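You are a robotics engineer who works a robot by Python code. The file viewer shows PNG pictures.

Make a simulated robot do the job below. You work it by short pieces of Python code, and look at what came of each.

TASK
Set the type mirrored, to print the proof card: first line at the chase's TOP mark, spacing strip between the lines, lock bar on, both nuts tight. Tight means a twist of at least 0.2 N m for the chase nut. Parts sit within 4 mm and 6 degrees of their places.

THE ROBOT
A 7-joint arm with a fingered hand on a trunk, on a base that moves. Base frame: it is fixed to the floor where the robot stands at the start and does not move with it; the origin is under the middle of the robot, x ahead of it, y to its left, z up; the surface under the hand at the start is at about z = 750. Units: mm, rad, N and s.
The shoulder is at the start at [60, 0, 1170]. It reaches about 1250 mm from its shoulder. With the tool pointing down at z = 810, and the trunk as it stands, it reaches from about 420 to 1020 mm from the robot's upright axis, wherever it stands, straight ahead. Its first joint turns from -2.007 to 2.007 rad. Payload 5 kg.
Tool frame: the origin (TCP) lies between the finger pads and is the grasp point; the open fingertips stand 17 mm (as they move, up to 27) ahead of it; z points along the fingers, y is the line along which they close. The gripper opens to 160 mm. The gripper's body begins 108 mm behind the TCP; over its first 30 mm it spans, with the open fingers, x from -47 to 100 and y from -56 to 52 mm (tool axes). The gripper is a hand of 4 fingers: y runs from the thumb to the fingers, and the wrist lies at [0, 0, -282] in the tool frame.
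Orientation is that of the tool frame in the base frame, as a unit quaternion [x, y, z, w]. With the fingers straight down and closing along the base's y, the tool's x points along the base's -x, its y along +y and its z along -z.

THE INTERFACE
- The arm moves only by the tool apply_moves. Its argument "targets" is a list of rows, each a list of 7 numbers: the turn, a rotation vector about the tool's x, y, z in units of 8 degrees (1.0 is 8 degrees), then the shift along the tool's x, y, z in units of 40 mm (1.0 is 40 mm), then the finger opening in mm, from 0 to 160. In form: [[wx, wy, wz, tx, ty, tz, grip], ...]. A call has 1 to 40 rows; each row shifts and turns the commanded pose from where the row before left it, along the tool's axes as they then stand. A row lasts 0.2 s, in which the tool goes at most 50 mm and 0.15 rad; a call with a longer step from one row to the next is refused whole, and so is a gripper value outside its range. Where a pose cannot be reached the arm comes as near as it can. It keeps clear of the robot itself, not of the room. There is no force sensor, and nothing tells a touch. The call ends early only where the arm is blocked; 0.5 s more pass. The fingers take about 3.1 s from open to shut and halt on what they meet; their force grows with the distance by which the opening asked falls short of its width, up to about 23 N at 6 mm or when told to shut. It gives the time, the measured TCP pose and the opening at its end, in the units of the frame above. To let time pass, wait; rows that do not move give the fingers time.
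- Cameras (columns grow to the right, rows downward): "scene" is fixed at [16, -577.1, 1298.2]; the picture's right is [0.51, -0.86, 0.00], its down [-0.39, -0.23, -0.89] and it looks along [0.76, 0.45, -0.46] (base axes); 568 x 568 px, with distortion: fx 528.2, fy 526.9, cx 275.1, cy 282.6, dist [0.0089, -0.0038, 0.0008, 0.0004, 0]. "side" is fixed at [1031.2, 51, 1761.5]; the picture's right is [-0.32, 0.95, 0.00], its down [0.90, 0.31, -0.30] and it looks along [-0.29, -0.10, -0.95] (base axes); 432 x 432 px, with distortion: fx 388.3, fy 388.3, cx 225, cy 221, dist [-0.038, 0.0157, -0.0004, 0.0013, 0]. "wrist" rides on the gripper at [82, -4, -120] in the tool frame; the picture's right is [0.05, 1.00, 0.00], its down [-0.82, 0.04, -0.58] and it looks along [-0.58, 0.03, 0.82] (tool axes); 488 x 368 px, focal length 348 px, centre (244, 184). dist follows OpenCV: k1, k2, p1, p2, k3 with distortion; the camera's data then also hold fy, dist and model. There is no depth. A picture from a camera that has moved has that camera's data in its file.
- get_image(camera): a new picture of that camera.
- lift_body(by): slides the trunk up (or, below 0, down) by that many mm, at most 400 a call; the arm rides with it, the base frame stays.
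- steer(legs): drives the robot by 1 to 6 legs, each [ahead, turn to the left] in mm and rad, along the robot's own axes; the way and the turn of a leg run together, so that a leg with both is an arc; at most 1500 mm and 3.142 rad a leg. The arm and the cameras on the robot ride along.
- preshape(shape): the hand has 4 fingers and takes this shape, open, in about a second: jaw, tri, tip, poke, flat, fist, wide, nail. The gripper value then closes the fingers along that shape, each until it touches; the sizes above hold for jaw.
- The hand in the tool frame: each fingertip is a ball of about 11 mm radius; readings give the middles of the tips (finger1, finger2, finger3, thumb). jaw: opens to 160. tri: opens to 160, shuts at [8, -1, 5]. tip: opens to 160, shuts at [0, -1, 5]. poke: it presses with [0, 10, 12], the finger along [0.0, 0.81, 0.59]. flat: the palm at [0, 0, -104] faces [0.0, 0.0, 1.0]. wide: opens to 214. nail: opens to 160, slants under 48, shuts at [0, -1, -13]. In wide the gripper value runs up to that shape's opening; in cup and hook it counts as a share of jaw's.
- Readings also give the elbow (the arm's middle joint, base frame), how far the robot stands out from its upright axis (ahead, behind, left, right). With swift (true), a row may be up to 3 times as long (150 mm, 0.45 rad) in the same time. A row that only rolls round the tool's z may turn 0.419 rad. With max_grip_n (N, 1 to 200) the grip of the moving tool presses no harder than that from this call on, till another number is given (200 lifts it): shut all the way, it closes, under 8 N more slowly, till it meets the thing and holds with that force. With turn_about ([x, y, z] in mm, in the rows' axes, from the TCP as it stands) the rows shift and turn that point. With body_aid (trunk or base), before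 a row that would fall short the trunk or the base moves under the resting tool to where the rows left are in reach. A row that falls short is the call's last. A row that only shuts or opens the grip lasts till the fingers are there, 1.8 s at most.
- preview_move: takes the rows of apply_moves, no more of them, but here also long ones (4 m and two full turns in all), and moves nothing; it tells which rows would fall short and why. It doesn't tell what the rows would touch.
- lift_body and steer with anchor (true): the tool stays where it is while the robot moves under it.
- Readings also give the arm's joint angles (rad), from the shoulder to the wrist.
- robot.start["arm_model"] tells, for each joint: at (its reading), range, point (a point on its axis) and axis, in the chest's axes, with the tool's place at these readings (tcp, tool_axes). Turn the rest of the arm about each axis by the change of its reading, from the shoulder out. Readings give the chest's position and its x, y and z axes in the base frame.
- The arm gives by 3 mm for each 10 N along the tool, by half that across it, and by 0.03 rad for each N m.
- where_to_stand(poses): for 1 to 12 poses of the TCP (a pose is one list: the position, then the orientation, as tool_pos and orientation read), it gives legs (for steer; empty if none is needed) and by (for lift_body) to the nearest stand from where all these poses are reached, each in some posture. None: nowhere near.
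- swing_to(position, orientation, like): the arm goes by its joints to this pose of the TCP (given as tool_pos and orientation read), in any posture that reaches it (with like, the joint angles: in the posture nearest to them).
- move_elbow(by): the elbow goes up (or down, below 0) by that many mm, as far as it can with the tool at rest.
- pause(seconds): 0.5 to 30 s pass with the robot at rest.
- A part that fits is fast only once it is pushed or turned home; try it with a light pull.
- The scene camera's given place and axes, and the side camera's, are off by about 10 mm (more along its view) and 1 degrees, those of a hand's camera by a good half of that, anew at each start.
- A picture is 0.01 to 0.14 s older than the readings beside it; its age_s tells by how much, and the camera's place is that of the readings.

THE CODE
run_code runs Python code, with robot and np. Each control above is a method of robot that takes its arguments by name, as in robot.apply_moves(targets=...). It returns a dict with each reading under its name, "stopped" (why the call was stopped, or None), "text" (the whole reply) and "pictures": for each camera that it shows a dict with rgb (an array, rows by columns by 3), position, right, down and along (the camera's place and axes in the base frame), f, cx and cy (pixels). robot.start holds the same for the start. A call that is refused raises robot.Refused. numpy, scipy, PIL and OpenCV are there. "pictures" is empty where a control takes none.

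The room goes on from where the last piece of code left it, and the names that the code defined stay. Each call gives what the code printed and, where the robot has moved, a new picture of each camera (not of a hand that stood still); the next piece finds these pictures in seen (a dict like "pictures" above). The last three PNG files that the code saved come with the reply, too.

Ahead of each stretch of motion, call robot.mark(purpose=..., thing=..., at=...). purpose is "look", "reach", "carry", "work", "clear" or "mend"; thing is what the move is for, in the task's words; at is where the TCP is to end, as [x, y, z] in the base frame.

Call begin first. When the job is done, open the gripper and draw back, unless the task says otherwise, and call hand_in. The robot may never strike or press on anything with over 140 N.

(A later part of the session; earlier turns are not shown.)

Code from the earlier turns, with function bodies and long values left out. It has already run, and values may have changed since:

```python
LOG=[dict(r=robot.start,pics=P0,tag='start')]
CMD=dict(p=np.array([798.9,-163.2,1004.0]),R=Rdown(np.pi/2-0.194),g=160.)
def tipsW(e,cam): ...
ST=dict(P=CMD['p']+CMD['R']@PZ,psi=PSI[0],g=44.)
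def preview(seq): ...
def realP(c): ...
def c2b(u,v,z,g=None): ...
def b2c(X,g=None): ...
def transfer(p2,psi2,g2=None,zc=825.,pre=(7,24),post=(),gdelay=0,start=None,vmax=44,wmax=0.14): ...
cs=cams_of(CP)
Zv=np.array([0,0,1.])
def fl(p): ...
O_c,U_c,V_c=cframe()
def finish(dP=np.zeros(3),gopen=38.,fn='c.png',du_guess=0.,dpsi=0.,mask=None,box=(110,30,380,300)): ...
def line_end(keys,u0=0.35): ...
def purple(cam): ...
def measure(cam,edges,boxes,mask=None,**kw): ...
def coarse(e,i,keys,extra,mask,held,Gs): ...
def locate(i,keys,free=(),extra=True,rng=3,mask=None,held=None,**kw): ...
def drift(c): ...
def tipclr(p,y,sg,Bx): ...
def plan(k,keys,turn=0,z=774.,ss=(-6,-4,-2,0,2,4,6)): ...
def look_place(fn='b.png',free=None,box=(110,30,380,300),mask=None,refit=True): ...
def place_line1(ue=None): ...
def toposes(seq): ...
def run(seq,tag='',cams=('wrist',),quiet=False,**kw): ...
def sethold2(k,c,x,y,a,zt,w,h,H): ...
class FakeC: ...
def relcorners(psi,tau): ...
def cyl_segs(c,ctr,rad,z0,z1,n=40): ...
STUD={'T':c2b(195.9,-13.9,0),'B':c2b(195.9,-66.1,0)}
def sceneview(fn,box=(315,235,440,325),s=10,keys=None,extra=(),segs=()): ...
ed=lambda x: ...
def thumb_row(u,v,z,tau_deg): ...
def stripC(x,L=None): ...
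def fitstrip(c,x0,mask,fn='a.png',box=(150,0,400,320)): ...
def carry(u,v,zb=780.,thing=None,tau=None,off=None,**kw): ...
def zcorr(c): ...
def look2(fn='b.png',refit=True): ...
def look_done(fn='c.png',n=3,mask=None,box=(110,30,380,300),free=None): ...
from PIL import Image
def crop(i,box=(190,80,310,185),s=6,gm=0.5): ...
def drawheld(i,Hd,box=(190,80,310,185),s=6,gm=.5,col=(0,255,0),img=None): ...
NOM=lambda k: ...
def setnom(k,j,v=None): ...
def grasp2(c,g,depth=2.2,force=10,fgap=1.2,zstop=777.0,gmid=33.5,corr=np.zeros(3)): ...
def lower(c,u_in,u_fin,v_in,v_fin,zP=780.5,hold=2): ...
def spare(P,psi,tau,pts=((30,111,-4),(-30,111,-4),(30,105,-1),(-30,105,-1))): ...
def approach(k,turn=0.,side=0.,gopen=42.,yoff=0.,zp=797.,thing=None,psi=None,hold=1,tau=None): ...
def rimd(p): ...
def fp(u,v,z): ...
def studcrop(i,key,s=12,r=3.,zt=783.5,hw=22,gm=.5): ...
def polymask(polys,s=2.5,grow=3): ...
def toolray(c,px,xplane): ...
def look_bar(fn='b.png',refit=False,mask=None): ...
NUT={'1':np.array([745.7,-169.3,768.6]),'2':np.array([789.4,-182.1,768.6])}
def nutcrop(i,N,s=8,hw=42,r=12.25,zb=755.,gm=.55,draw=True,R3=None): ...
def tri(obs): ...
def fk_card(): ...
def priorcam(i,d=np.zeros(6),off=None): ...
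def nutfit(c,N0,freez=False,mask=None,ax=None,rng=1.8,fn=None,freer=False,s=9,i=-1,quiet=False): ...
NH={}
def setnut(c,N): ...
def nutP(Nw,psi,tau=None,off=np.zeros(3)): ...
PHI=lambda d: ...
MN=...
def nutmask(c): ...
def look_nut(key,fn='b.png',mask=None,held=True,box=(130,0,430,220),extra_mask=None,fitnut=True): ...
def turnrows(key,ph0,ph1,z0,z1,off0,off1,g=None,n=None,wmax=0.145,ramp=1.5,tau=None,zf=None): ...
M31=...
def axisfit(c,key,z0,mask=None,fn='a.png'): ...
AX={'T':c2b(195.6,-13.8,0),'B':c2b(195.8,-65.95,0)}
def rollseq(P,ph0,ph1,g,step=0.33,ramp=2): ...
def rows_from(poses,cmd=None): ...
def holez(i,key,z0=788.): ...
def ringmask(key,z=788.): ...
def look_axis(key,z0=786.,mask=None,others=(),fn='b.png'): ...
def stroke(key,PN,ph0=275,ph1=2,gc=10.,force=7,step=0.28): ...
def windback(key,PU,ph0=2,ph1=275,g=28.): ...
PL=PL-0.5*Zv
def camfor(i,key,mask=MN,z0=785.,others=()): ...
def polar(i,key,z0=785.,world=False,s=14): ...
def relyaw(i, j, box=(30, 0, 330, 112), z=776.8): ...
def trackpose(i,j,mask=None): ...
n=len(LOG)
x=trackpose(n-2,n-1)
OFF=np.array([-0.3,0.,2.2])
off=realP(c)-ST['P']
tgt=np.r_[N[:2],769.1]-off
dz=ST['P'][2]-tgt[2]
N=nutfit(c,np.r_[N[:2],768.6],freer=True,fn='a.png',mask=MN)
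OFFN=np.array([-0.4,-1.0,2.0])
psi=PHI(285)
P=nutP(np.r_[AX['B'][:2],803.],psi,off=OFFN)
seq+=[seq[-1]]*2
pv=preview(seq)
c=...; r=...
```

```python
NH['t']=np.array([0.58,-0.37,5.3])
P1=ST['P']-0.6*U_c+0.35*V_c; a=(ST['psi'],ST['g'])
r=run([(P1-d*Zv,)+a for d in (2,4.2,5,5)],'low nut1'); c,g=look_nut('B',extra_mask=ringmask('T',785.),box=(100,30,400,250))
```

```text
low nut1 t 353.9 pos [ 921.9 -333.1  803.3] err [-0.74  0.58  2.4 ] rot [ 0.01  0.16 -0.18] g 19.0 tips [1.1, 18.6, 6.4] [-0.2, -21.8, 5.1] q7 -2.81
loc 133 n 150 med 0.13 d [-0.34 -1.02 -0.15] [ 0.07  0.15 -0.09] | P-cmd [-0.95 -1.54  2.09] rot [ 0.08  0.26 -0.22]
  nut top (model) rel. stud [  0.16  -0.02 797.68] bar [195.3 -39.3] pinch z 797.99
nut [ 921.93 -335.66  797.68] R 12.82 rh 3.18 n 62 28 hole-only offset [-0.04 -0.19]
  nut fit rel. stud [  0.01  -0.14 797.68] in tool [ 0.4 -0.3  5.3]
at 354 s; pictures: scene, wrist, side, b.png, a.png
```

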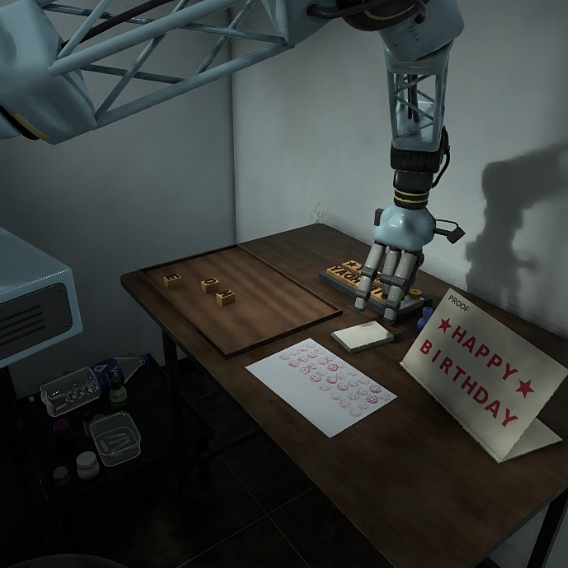

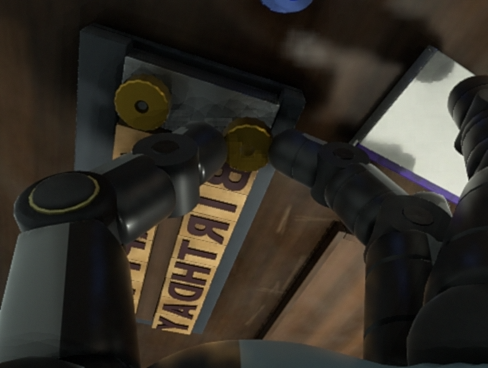

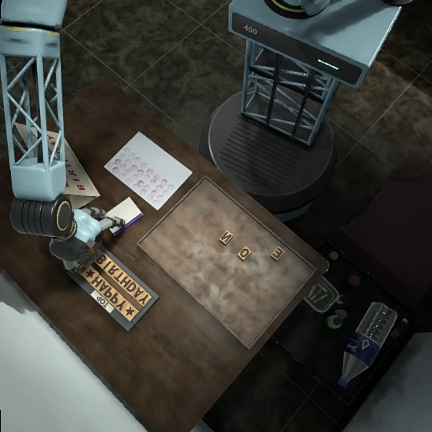

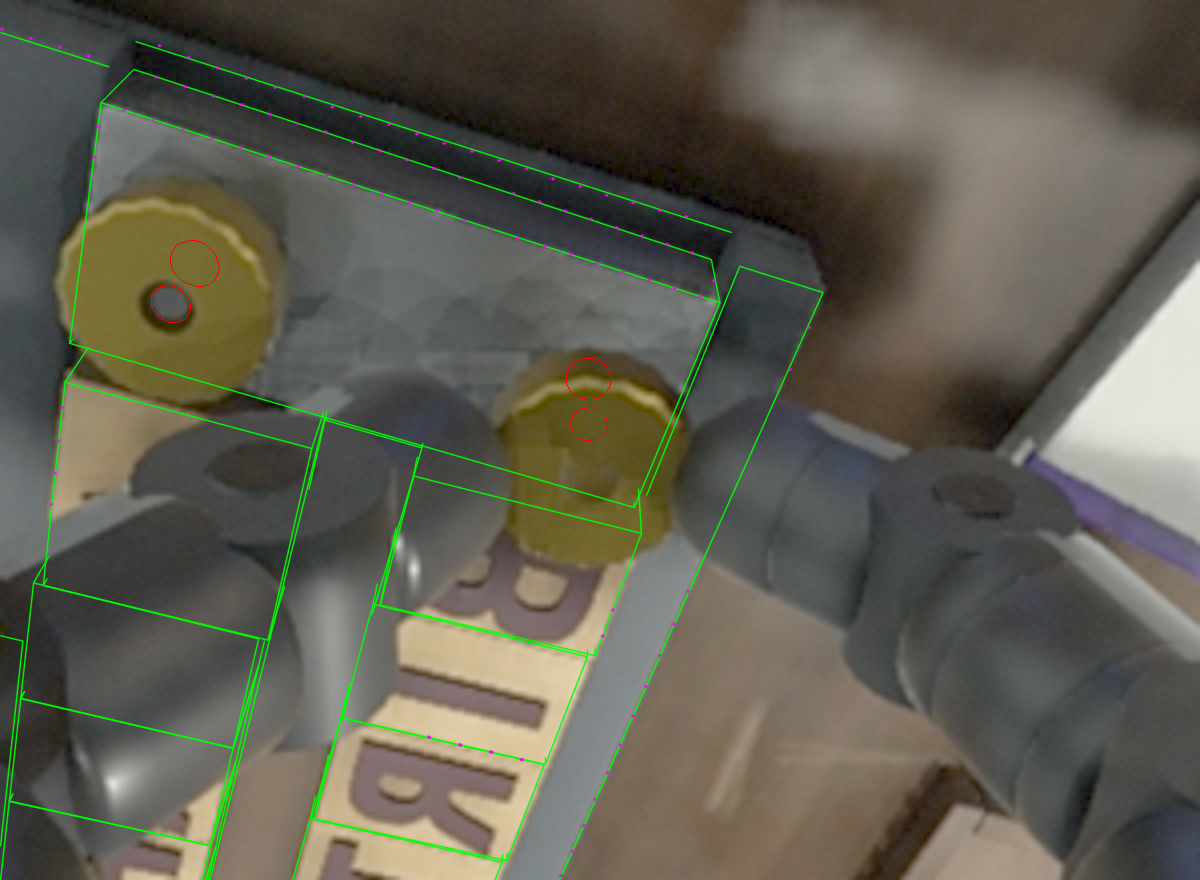

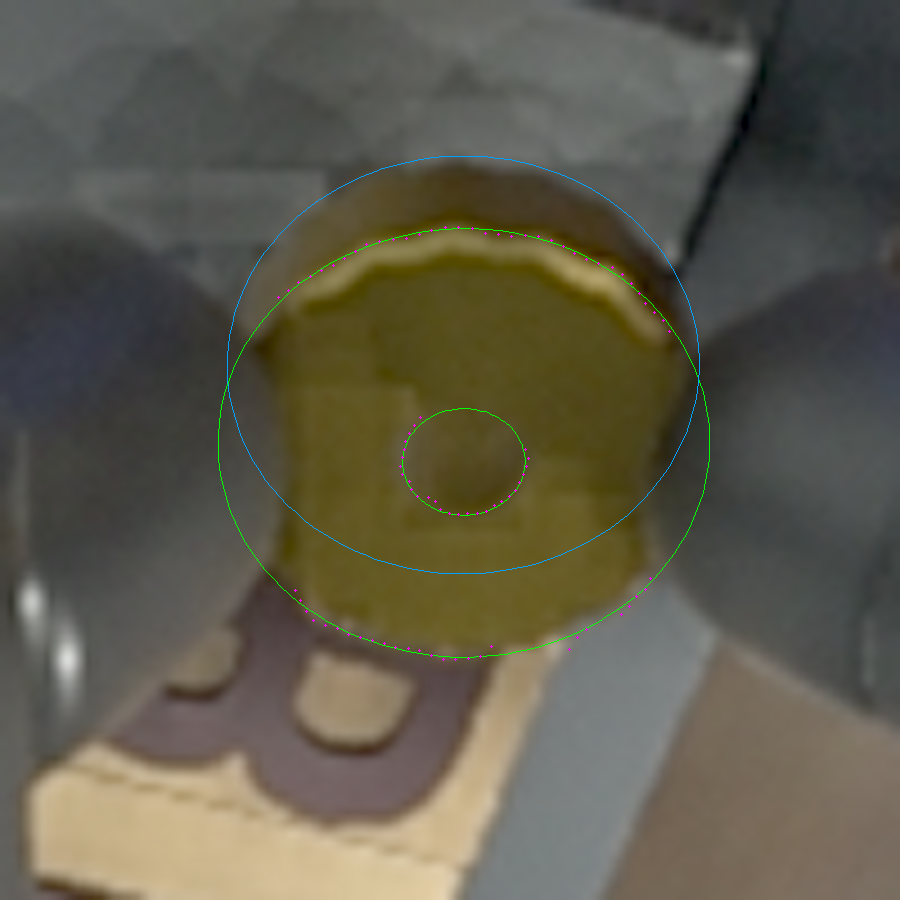

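```python
P1=ST['P'].copy(); a=(ST['psi'],ST['g'])
r=run([(P1-d*Zv,)+a for d in (1.2,2.8,4,4)],'low nut1'); c,g=look_nut('B',extra_mask=ringmask('T',785.),box=(100,30,400,250))
```

```text
low nut1 t 355.0 pos [ 922.5 -333.9  799.7] err [-0.14 -0.22  2.8 ] rot [ 0.01  0.16 -0.18] g 19.0 tips [1.1, 18.6, 6.4] [-0.2, -21.8, 5.1] q7 -2.808
loc 134 n 150 med 0.14 d [-0.86 -0.97 -0.62] [ 0.02  0.15 -0.08] | P-cmd [-0.99 -1.69  2.05] rot [ 0.01  0.21 -0.23]
  nut top (model) rel. stud [  0.31  -0.01 793.65] bar [195.2 -39.3] pinch z 793.95
nut [ 922.03 -335.74  793.65] R 12.88 rh 3.38 n 64 22 hole-only offset [-0.01 -0.24]
  nut fit rel. stud [  0.05  -0.01 793.65] in tool [ 0.32 -0.43  5.3 ]
at 355 s; pictures: scene, wrist, side, b.png, a.png
```

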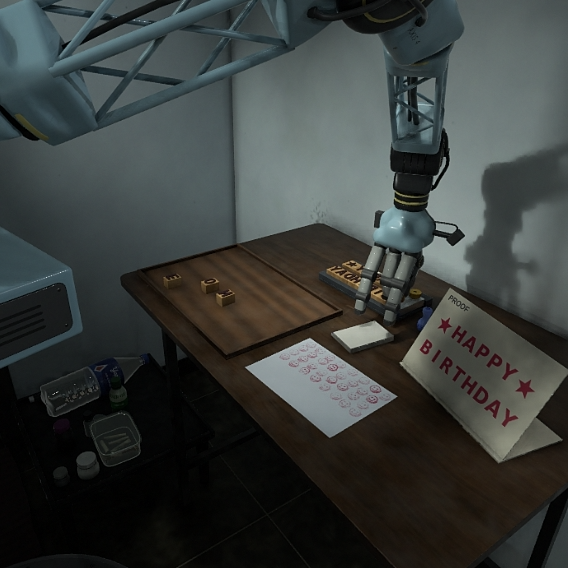

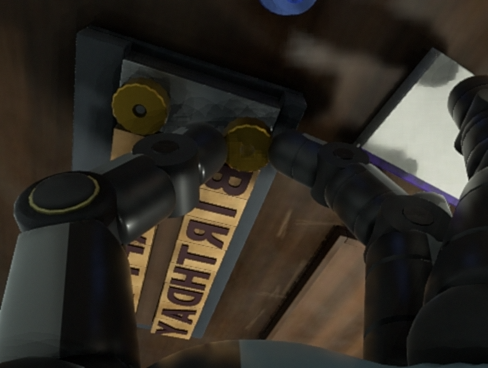

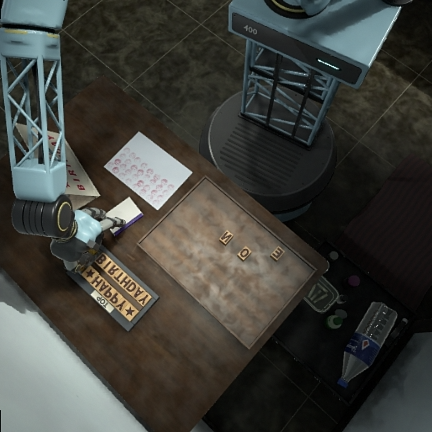

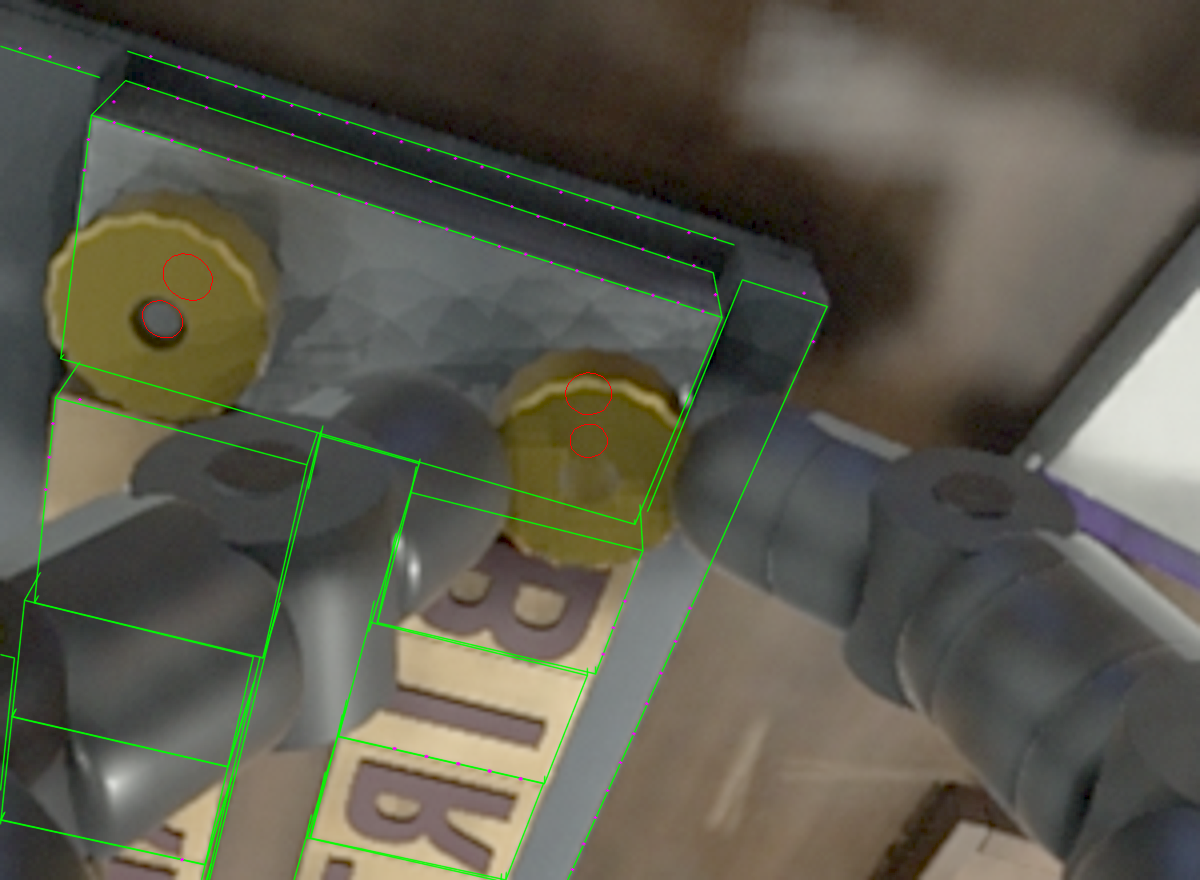

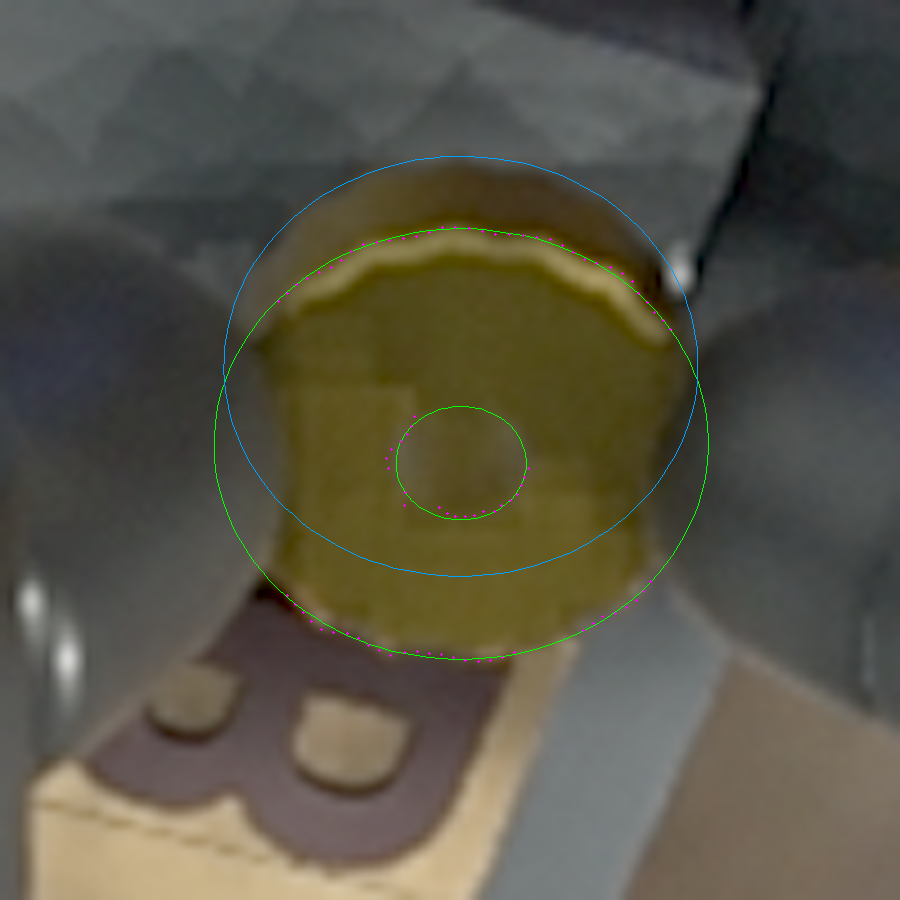

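```python
robot.mark(purpose='work',thing='second nut',at=fl(np.r_[AX['B'][:2],790]))
P1=ST['P']-0.15*U_c; a=(ST['psi'],ST['g'],0.)
Pe=P1-6.0*Zv
seq=[(P1-d*Zv,)+a for d in (1.8,4,5.5,6.0)]+rollseq(Pe,285,250,ST['g'],step=0.16,ramp=1); seq+=[seq[-1]]
r=run(seq,'start nut1'); c,g=look_nut('B',extra_mask=ringmask('T',785.),box=(100,30,400,250)); print('HOLE',holez(len(LOG)-1,'B',789.5))
```

```text
start nut1 t 357.2 pos [ 922.6 -333.6  794.7] err [-0.09 -0.06  3.8 ] rot [ 0.05 -0.1  -0.41] g 19.3 tips [1.1, 18.6, 6.4] [-0.2, -21.8, 5.1] q7 -2.253
loc 135 n 258 med 0.2 d [ 0.13 -0.93 -1.05] [ 0.14 -0.13 -0.09] | P-cmd [-0.04 -1.33  1.95] rot [ 0.16 -0.23 -0.36]
  nut top (model) rel. stud [ -0.33   0.37 787.55] bar [195.3  -39.35] pinch z 787.85
nut [ 922.75 -334.98  787.55] R 12.87 rh 3.25 n 65 40 hole-only offset [-0.05 -0.11]
  nut fit rel. stud [ -0.93   0.36 787.55] in tool [ 0.02 -0.15  5.3 ]
HOLE (789.03, -0.0, 3.18)
at 357 s; pictures: scene, wrist, side, b.png, a.png
```

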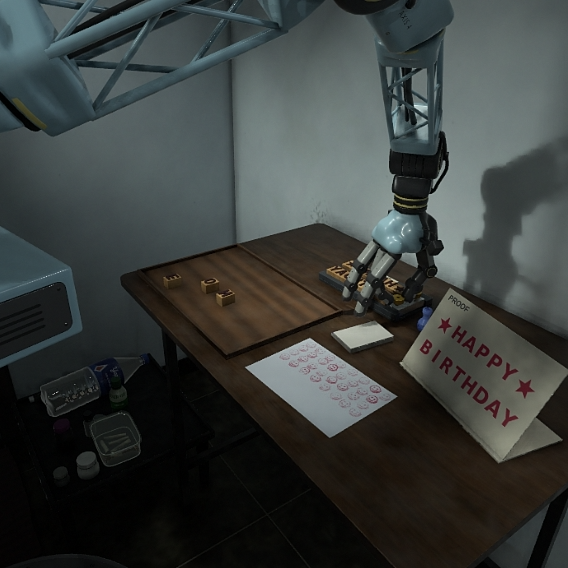

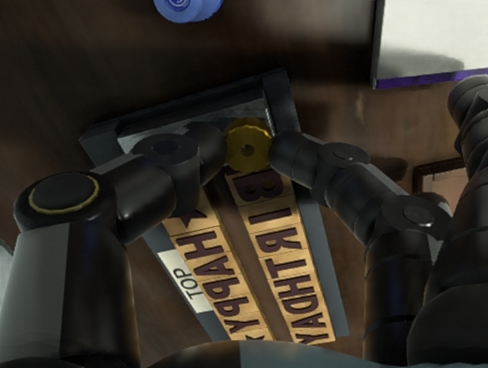

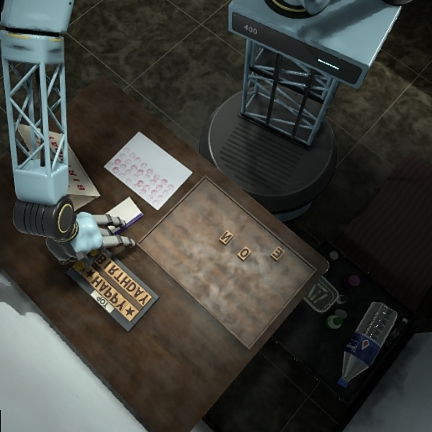

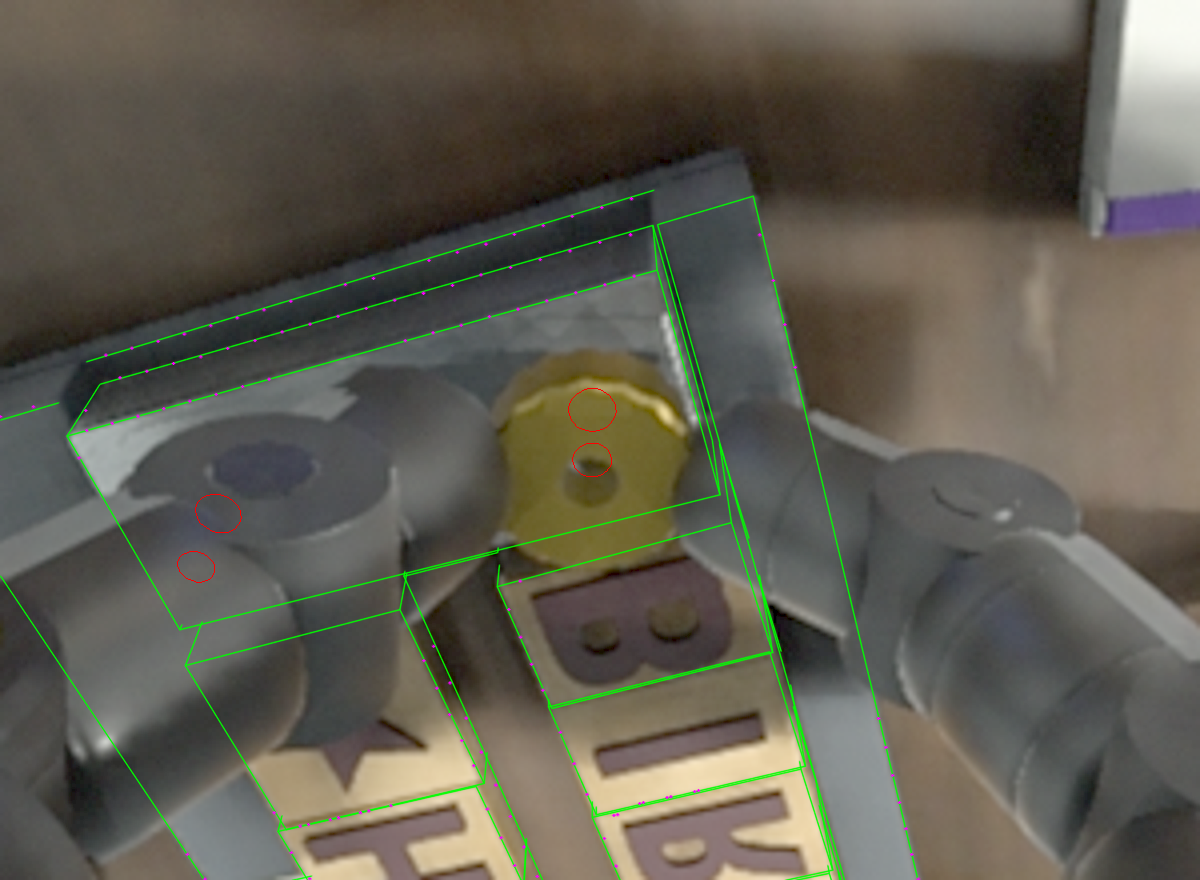

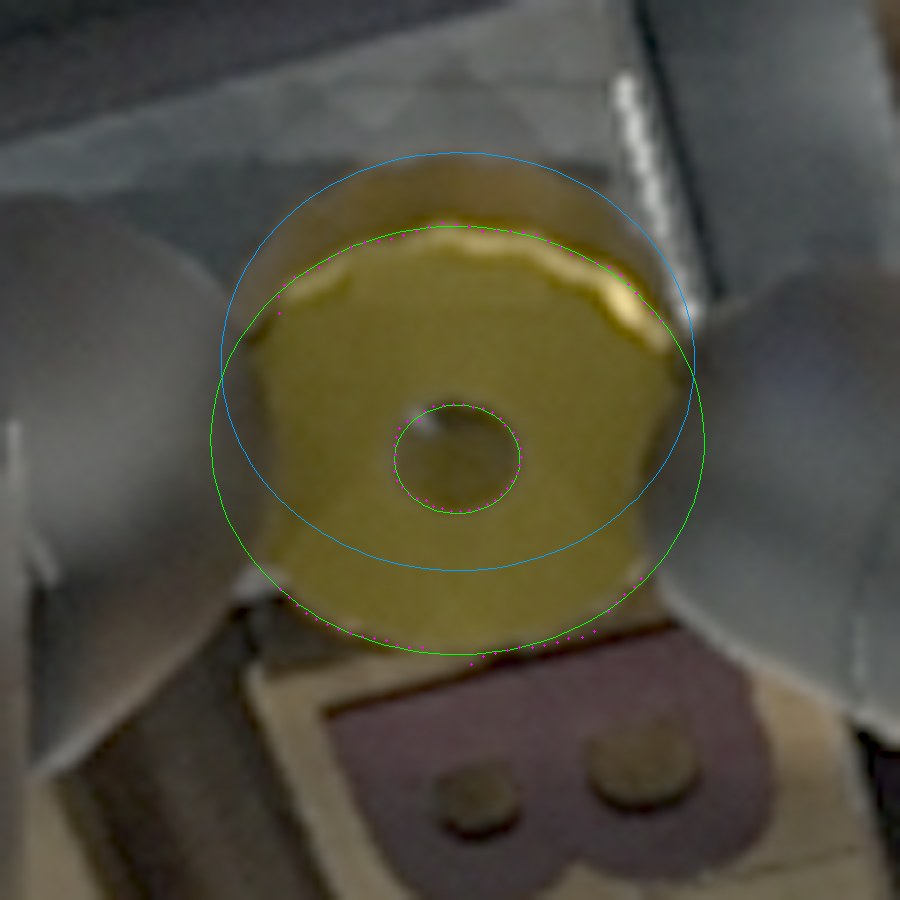

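```python
OFFN=np.array([-0.4,-1.3,2.1]); PN=np.r_[AX['B'][:2],793.2]-OFFN; PU=PN+1.8*Zv
seq=[(ST['P'],ST['psi'],29.,0.),(ST['P']*.4+PN*.6,ST['psi'],29.,0.),(PN,ST['psi'],29.,0.)]
seq+=[(PN,ST['psi'],29.,0.),(PN,ST['psi'],15.,0.)]+rollseq(PN,250,2,15.,step=0.28); seq+=[seq[-1]]
r=run(seq,'turn nut',max_grip_n=7); camfor(len(LOG)-1,'B',z0=788.5,others=('T',)); print(holez(len(LOG)-1,'B',788.5),np.round(b2c(np.array(tipsW(LOG[-1],LOG[-1]['cam']))),1))
r=windback('B',PU,ph1=283,g=29.); c,g,hz=look_axis('B',788.,others=('T',))
Image.fromarray(np.hstack([crop(-2,(100,40,400,300),s=3),crop(-1,(200,100,300,200),s=7.8)])).save('d.png')
```

```text
turn nut t 363.7 pos [ 923.  -334.2  799.7] err [0.54 0.2  3.6 ] rot [-0.38 -0.17 -0.65] g 18.7 tips [1.1, 18.6, 6.4] [-0.1, -19.9, 2.9] q7 1.234
loc 136 n 164 med 0.16 d [ 1.04 -0.05  1.04] [-0.11  1.02  0.04] | P-cmd [ 0.85 -0.76  4.07] rot [-0.37  0.92 -0.42]
(788.05, -0.83, 3.23) [[298.3 -32.2 802. ]
 [213.3 -63.4 794. ]
 [302.6 -92.  802.9]
 [174.8 -65.6 797. ]]
back nut t 367.7 pos [ 921.4 -333.8  800. ] err [-1.06  0.6   2.1 ] rot [-0.03 -0.32  0.12] g 30.3 tips [0.0, 24.2, 5.6] [-0.1, -27.1, 3.0] q7 -2.779
loc 137 n 159 med 0.12 d [-0.01 -0.88 -0.36] [0.02 0.02 0.04] | P-cmd [-0.6  -0.98  1.74] rot [ 0.02 -0.17  0.11]
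  S1 u 160.86 (144.29..177.43) v -17.52 yaw 0.35
  B u 167.05 (156.01..178.09) v -63.64 yaw 1.08
  HOLE (788.94, -0.01, 3.18) pinch [ -0.22  -0.3  794.64]
at 368 s; pictures: scene, wrist, side, b.png, d.png
```

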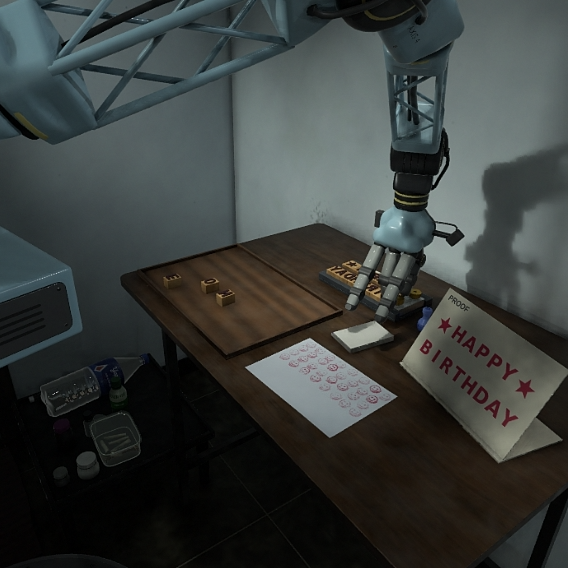

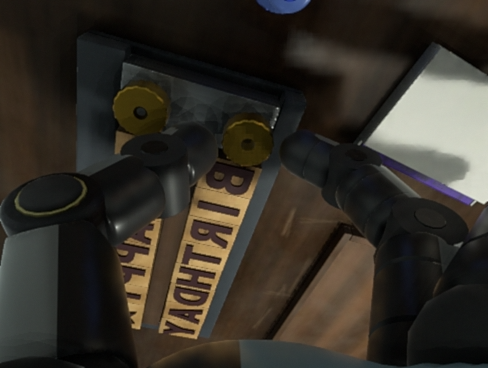

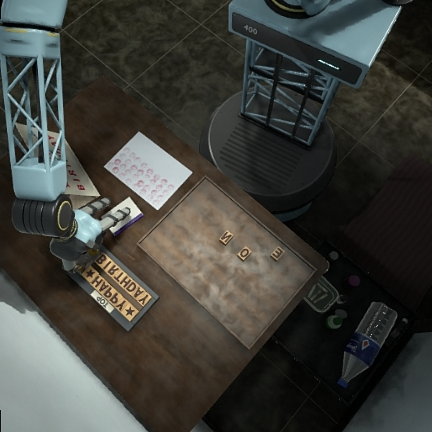

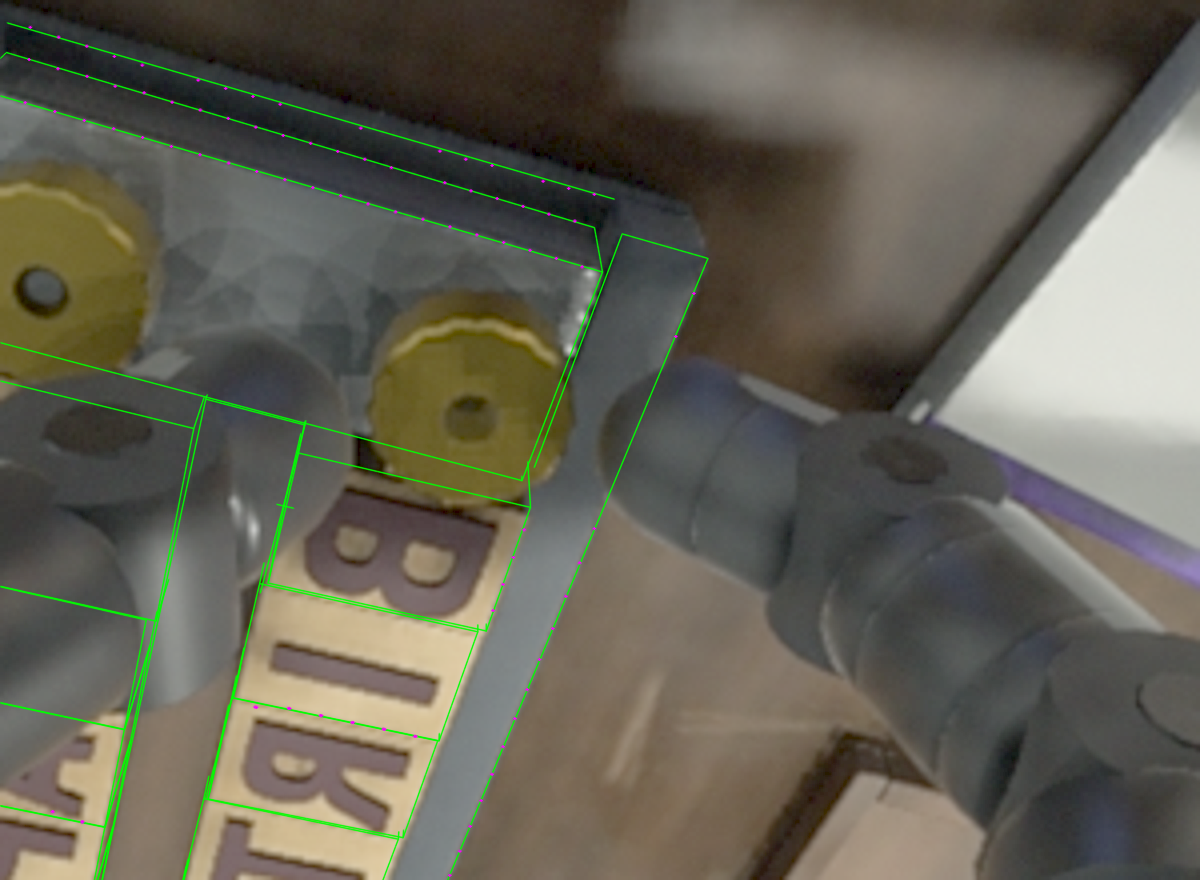

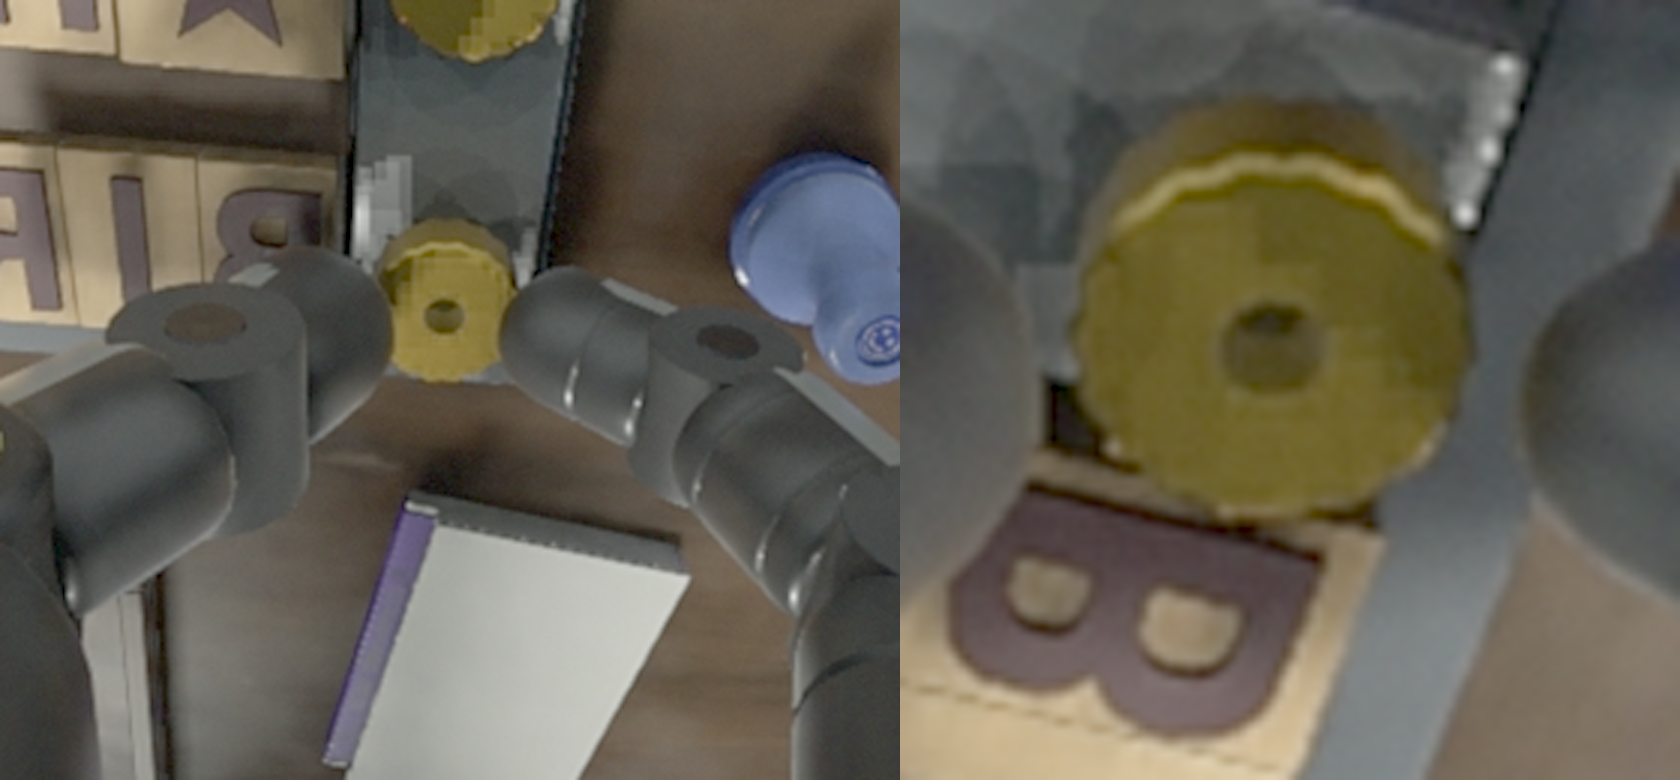

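```python
robot.mark(purpose='work',thing='second chase nut',at=[float(x) for x in CMD['p']])
r=stroke('B',PN,ph0=283,ph1=2,gc=13.,force=7)
r=windback('B',PU,ph1=283,g=29.)
c,g,hz=look_axis('B',788.,others=('T',))
```

```text
turn nut t 373.3 pos [ 921.7 -335.9  799.8] err [-0.76 -1.5   3.7 ] rot [-0.19 -0.43 -0.78] g 18.4 tips [-0.6, 16.5, 6.4] [-0.6, -21.4, 2.8] q7 1.248
back nut t 377.4 pos [ 923.5 -334.6  799.4] err [ 1.04 -0.2   1.5 ] rot [-0.16  0.01 -0.04] g 28.4 tips [-0.1, 25.6, 5.7] [-0.4, -27.3, 4.2] q7 -2.773
loc 139 n 167 med 0.13 d [-0.54 -0.37 -0.16] [0.06 0.09 0.  ] | P-cmd [-0.22 -0.92  1.57] rot [-0.    0.02 -0.04]
  S1 u 161.33 (144.76..177.90) v -17.46 yaw 0.13
  B u 167.06 (156.02..178.10) v -63.68 yaw 1.01
  HOLE (788.17, 0.02, 3.17) pinch [ -0.42   0.02 794.47]
at 377 s; pictures: scene, wrist, side, b.png
```

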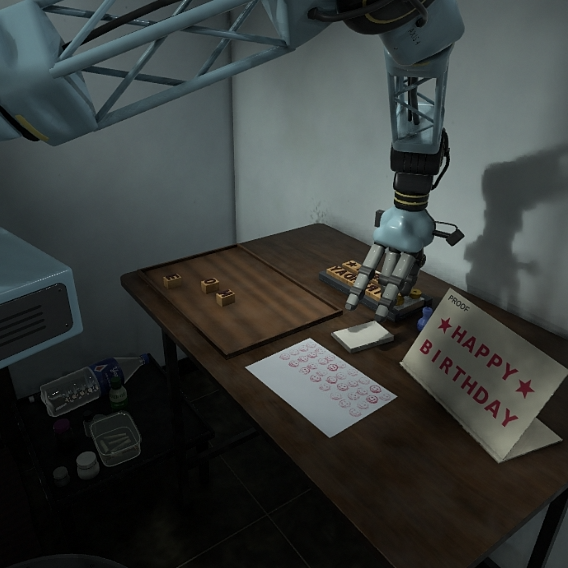

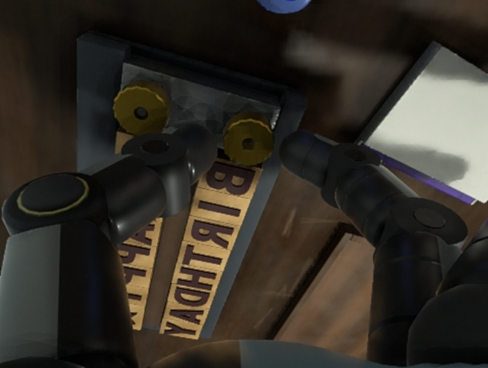

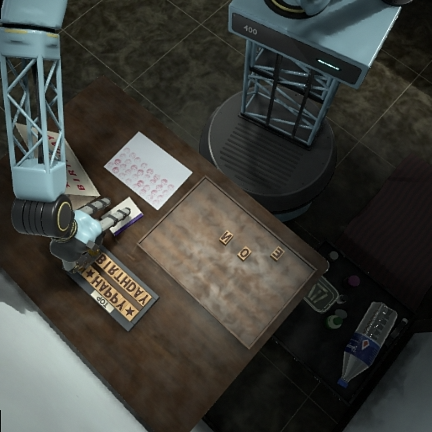

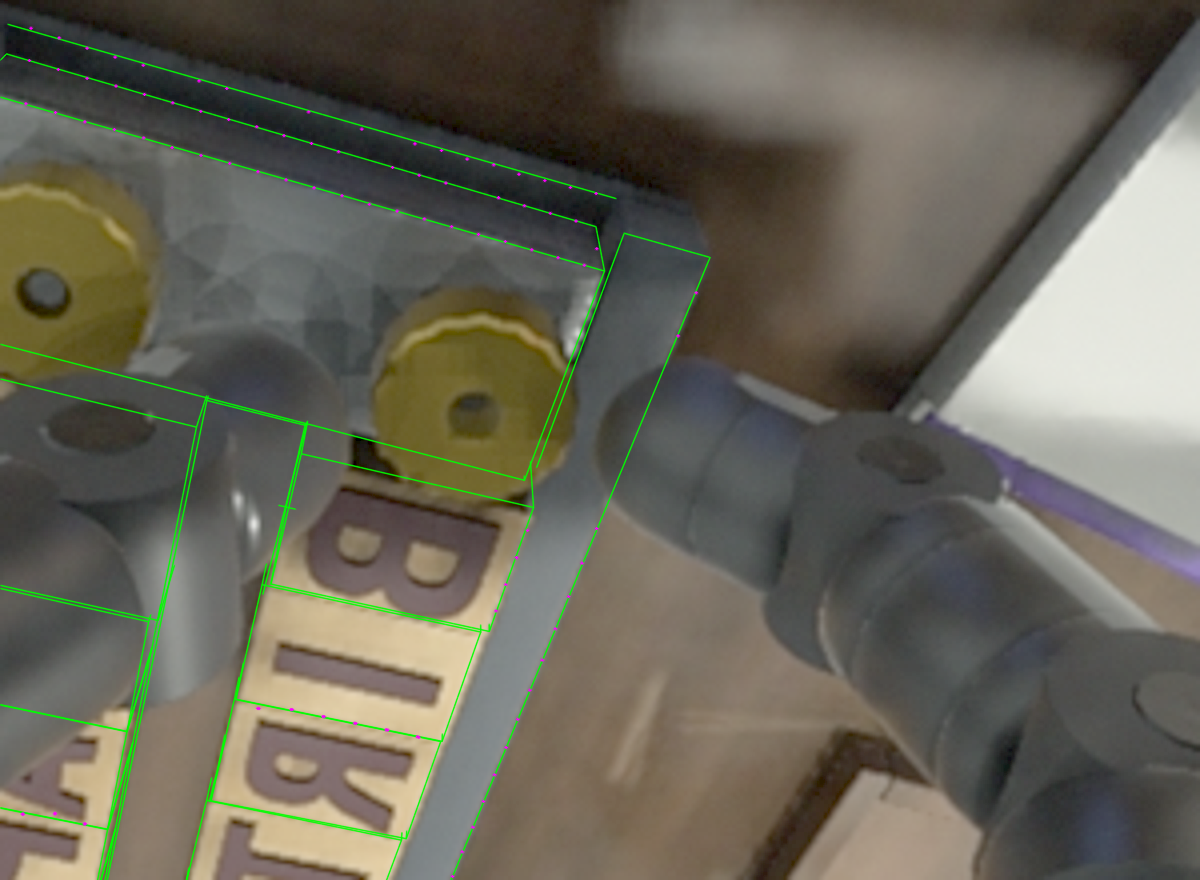

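```python
r=stroke('B',PN,ph0=283,ph1=2,gc=12.,force=7)
r=windback('B',PU,ph1=283,g=29.)
c,g,hz=look_axis('B',787.4,others=('T',),fn='a.png')
if hz[0]<787.8 and not r['stopped']:
    r=stroke('B',PN,ph0=283,ph1=2,gc=11.,force=7)
    r=windback('B',PU,ph1=283,g=29.)
    c,g,hz=look_axis('B',786.6,others=('T',))
```

```text
turn nut t 383.1 pos [ 922.9 -335.4  801.5] err [ 0.44 -1.    5.4 ] rot [-0.33 -0.52 -0.53] g 12.9 tips [0.2, 15.6, 5.6] [0.1, -13.8, 2.5] q7 1.237
back nut t 387.2 pos [ 921.5 -333.4  799.4] err [-0.96  1.    1.5 ] rot [-0.48  0.04  0.03] g 30.5 tips [-0.1, 25.6, 5.5] [0.7, -26.8, 4.2] q7 -2.77
loc 141 n 157 med 0.1 d [-0.24 -0.72 -0.54] [-0.04  0.05  0.09] | P-cmd [-1.27 -0.68  1.34] rot [-0.35  0.02  0.12]
  S1 u 160.86 (144.29..177.43) v -17.51 yaw 0.39
  B u 166.96 (155.92..178.00) v -63.08 yaw 1.40
  HOLE (787.51, -0.06, 3.16) pinch [ -0.24  -1.04 794.24]
turn nut t 393.1 pos [ 922.4 -336.7  801.8] err [-0.06 -2.3   5.7 ] rot [-0.51 -0.26 -0.53] g 11.5 tips [-0.3, 13.3, 4.4] [0.1, -12.8, 2.2] q7 1.251
back nut t 397.2 pos [ 923.8 -334.7  799.9] err [ 1.34 -0.3   2.  ] rot [-0.25 -0.06  0.12] g 29.4 tips [0.2, 25.4, 5.8] [0.1, -26.6, 3.4] q7 -2.773
loc 143 n 159 med 0.12 d [-0.58 -1.01 -0.06] [0.01 0.18 0.02] | P-cmd [-0.24 -1.72  1.99] rot [-0.14  0.11  0.09]
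  S1 u 161.47 (144.90..178.04) v -17.44 yaw 0.07
  B u 166.30 (155.26..177.34) v -63.59 yaw 1.10
  HOLE (786.65, -0.14, 3.1) pinch [  0.33   0.31 794.89]
at 397 s; pictures: scene, wrist, side, a.png, b.png
```

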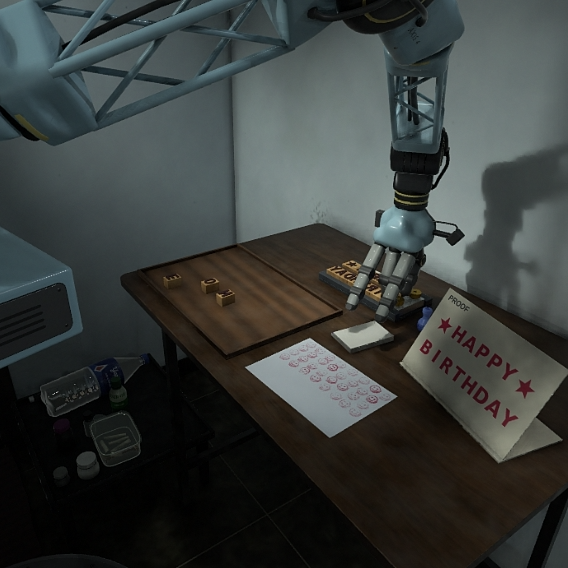

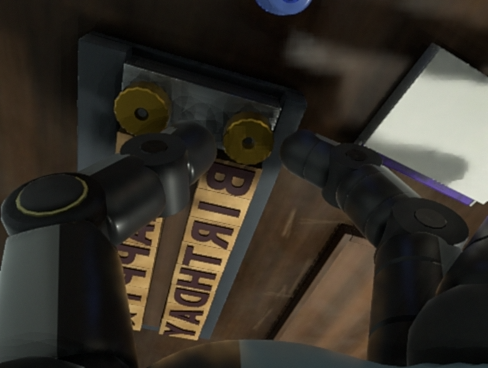

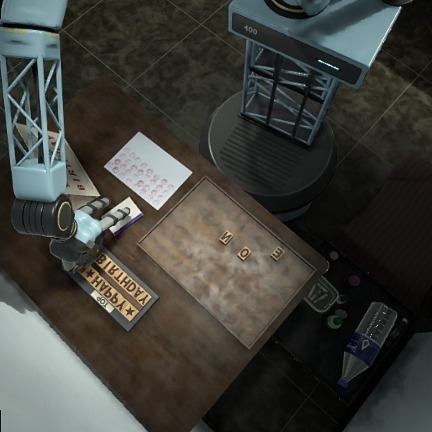

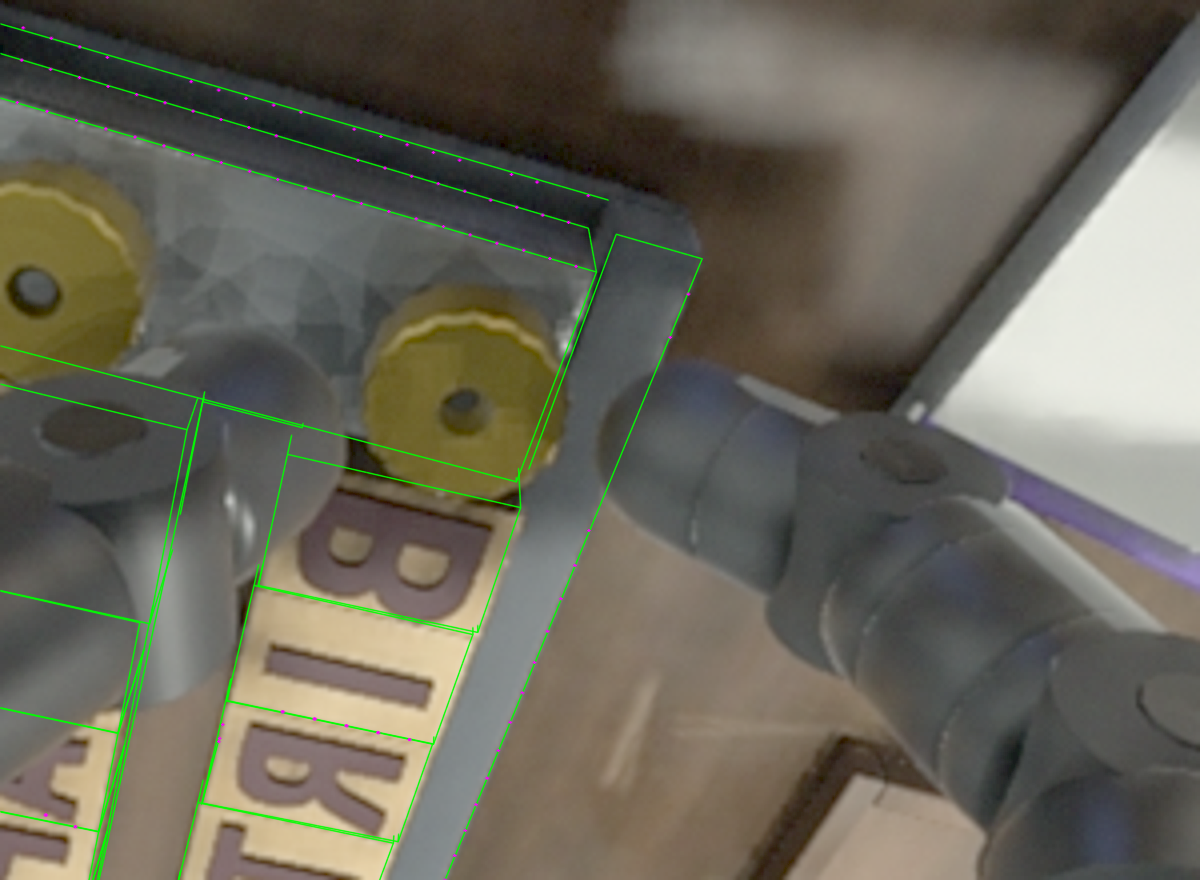

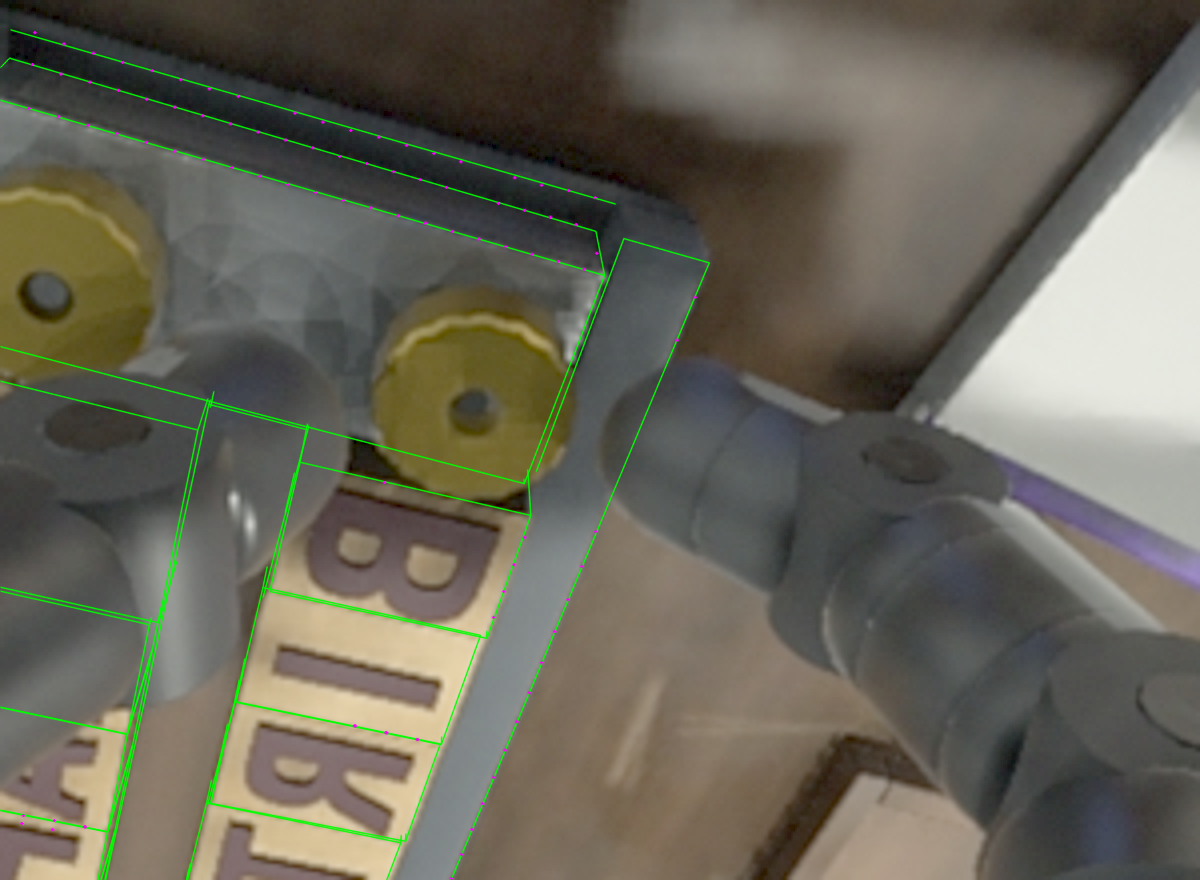

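```python
r=stroke('B',PN,ph0=283,ph1=2,gc=11.,force=7)
r=windback('B',PU,ph1=283,g=29.)
c,g,hz=look_axis('B',785.9,others=('T',))
print('T',holez(len(LOG)-1,'T',785.))
```

```text
turn nut t 402.9 pos [ 923.4 -335.8  801.5] err [ 0.94 -1.4   5.4 ] rot [-0.4  -0.28 -0.31] g 10.2 tips [-0.1, 14.2, 5.0] [0.1, -16.2, 4.1] q7 1.251
back nut t 407.2 pos [ 922.5 -334.   800.2] err [0.04 0.4  2.3 ] rot [-0.07  0.09 -0.13] g 29.5 tips [0.4, 25.0, 5.8] [-0.2, -27.6, 3.5] q7 -2.766
loc 145 n 160 med 0.12 d [-0.17 -0.92 -0.13] [0.11 0.36 0.03] | P-cmd [-0.51 -1.43  1.98] rot [ 0.05  0.36 -0.04]
  S1 u 160.86 (144.29..177.43) v -17.47 yaw 0.37
  B u 166.21 (155.17..177.25) v -63.57 yaw 1.08
  HOLE (786.93, -0.35, 2.87) pinch [  0.16  -0.05 794.88]
T (784.69, -0.19, 3.32)
at 407 s; pictures: scene, wrist, side, b.png
```

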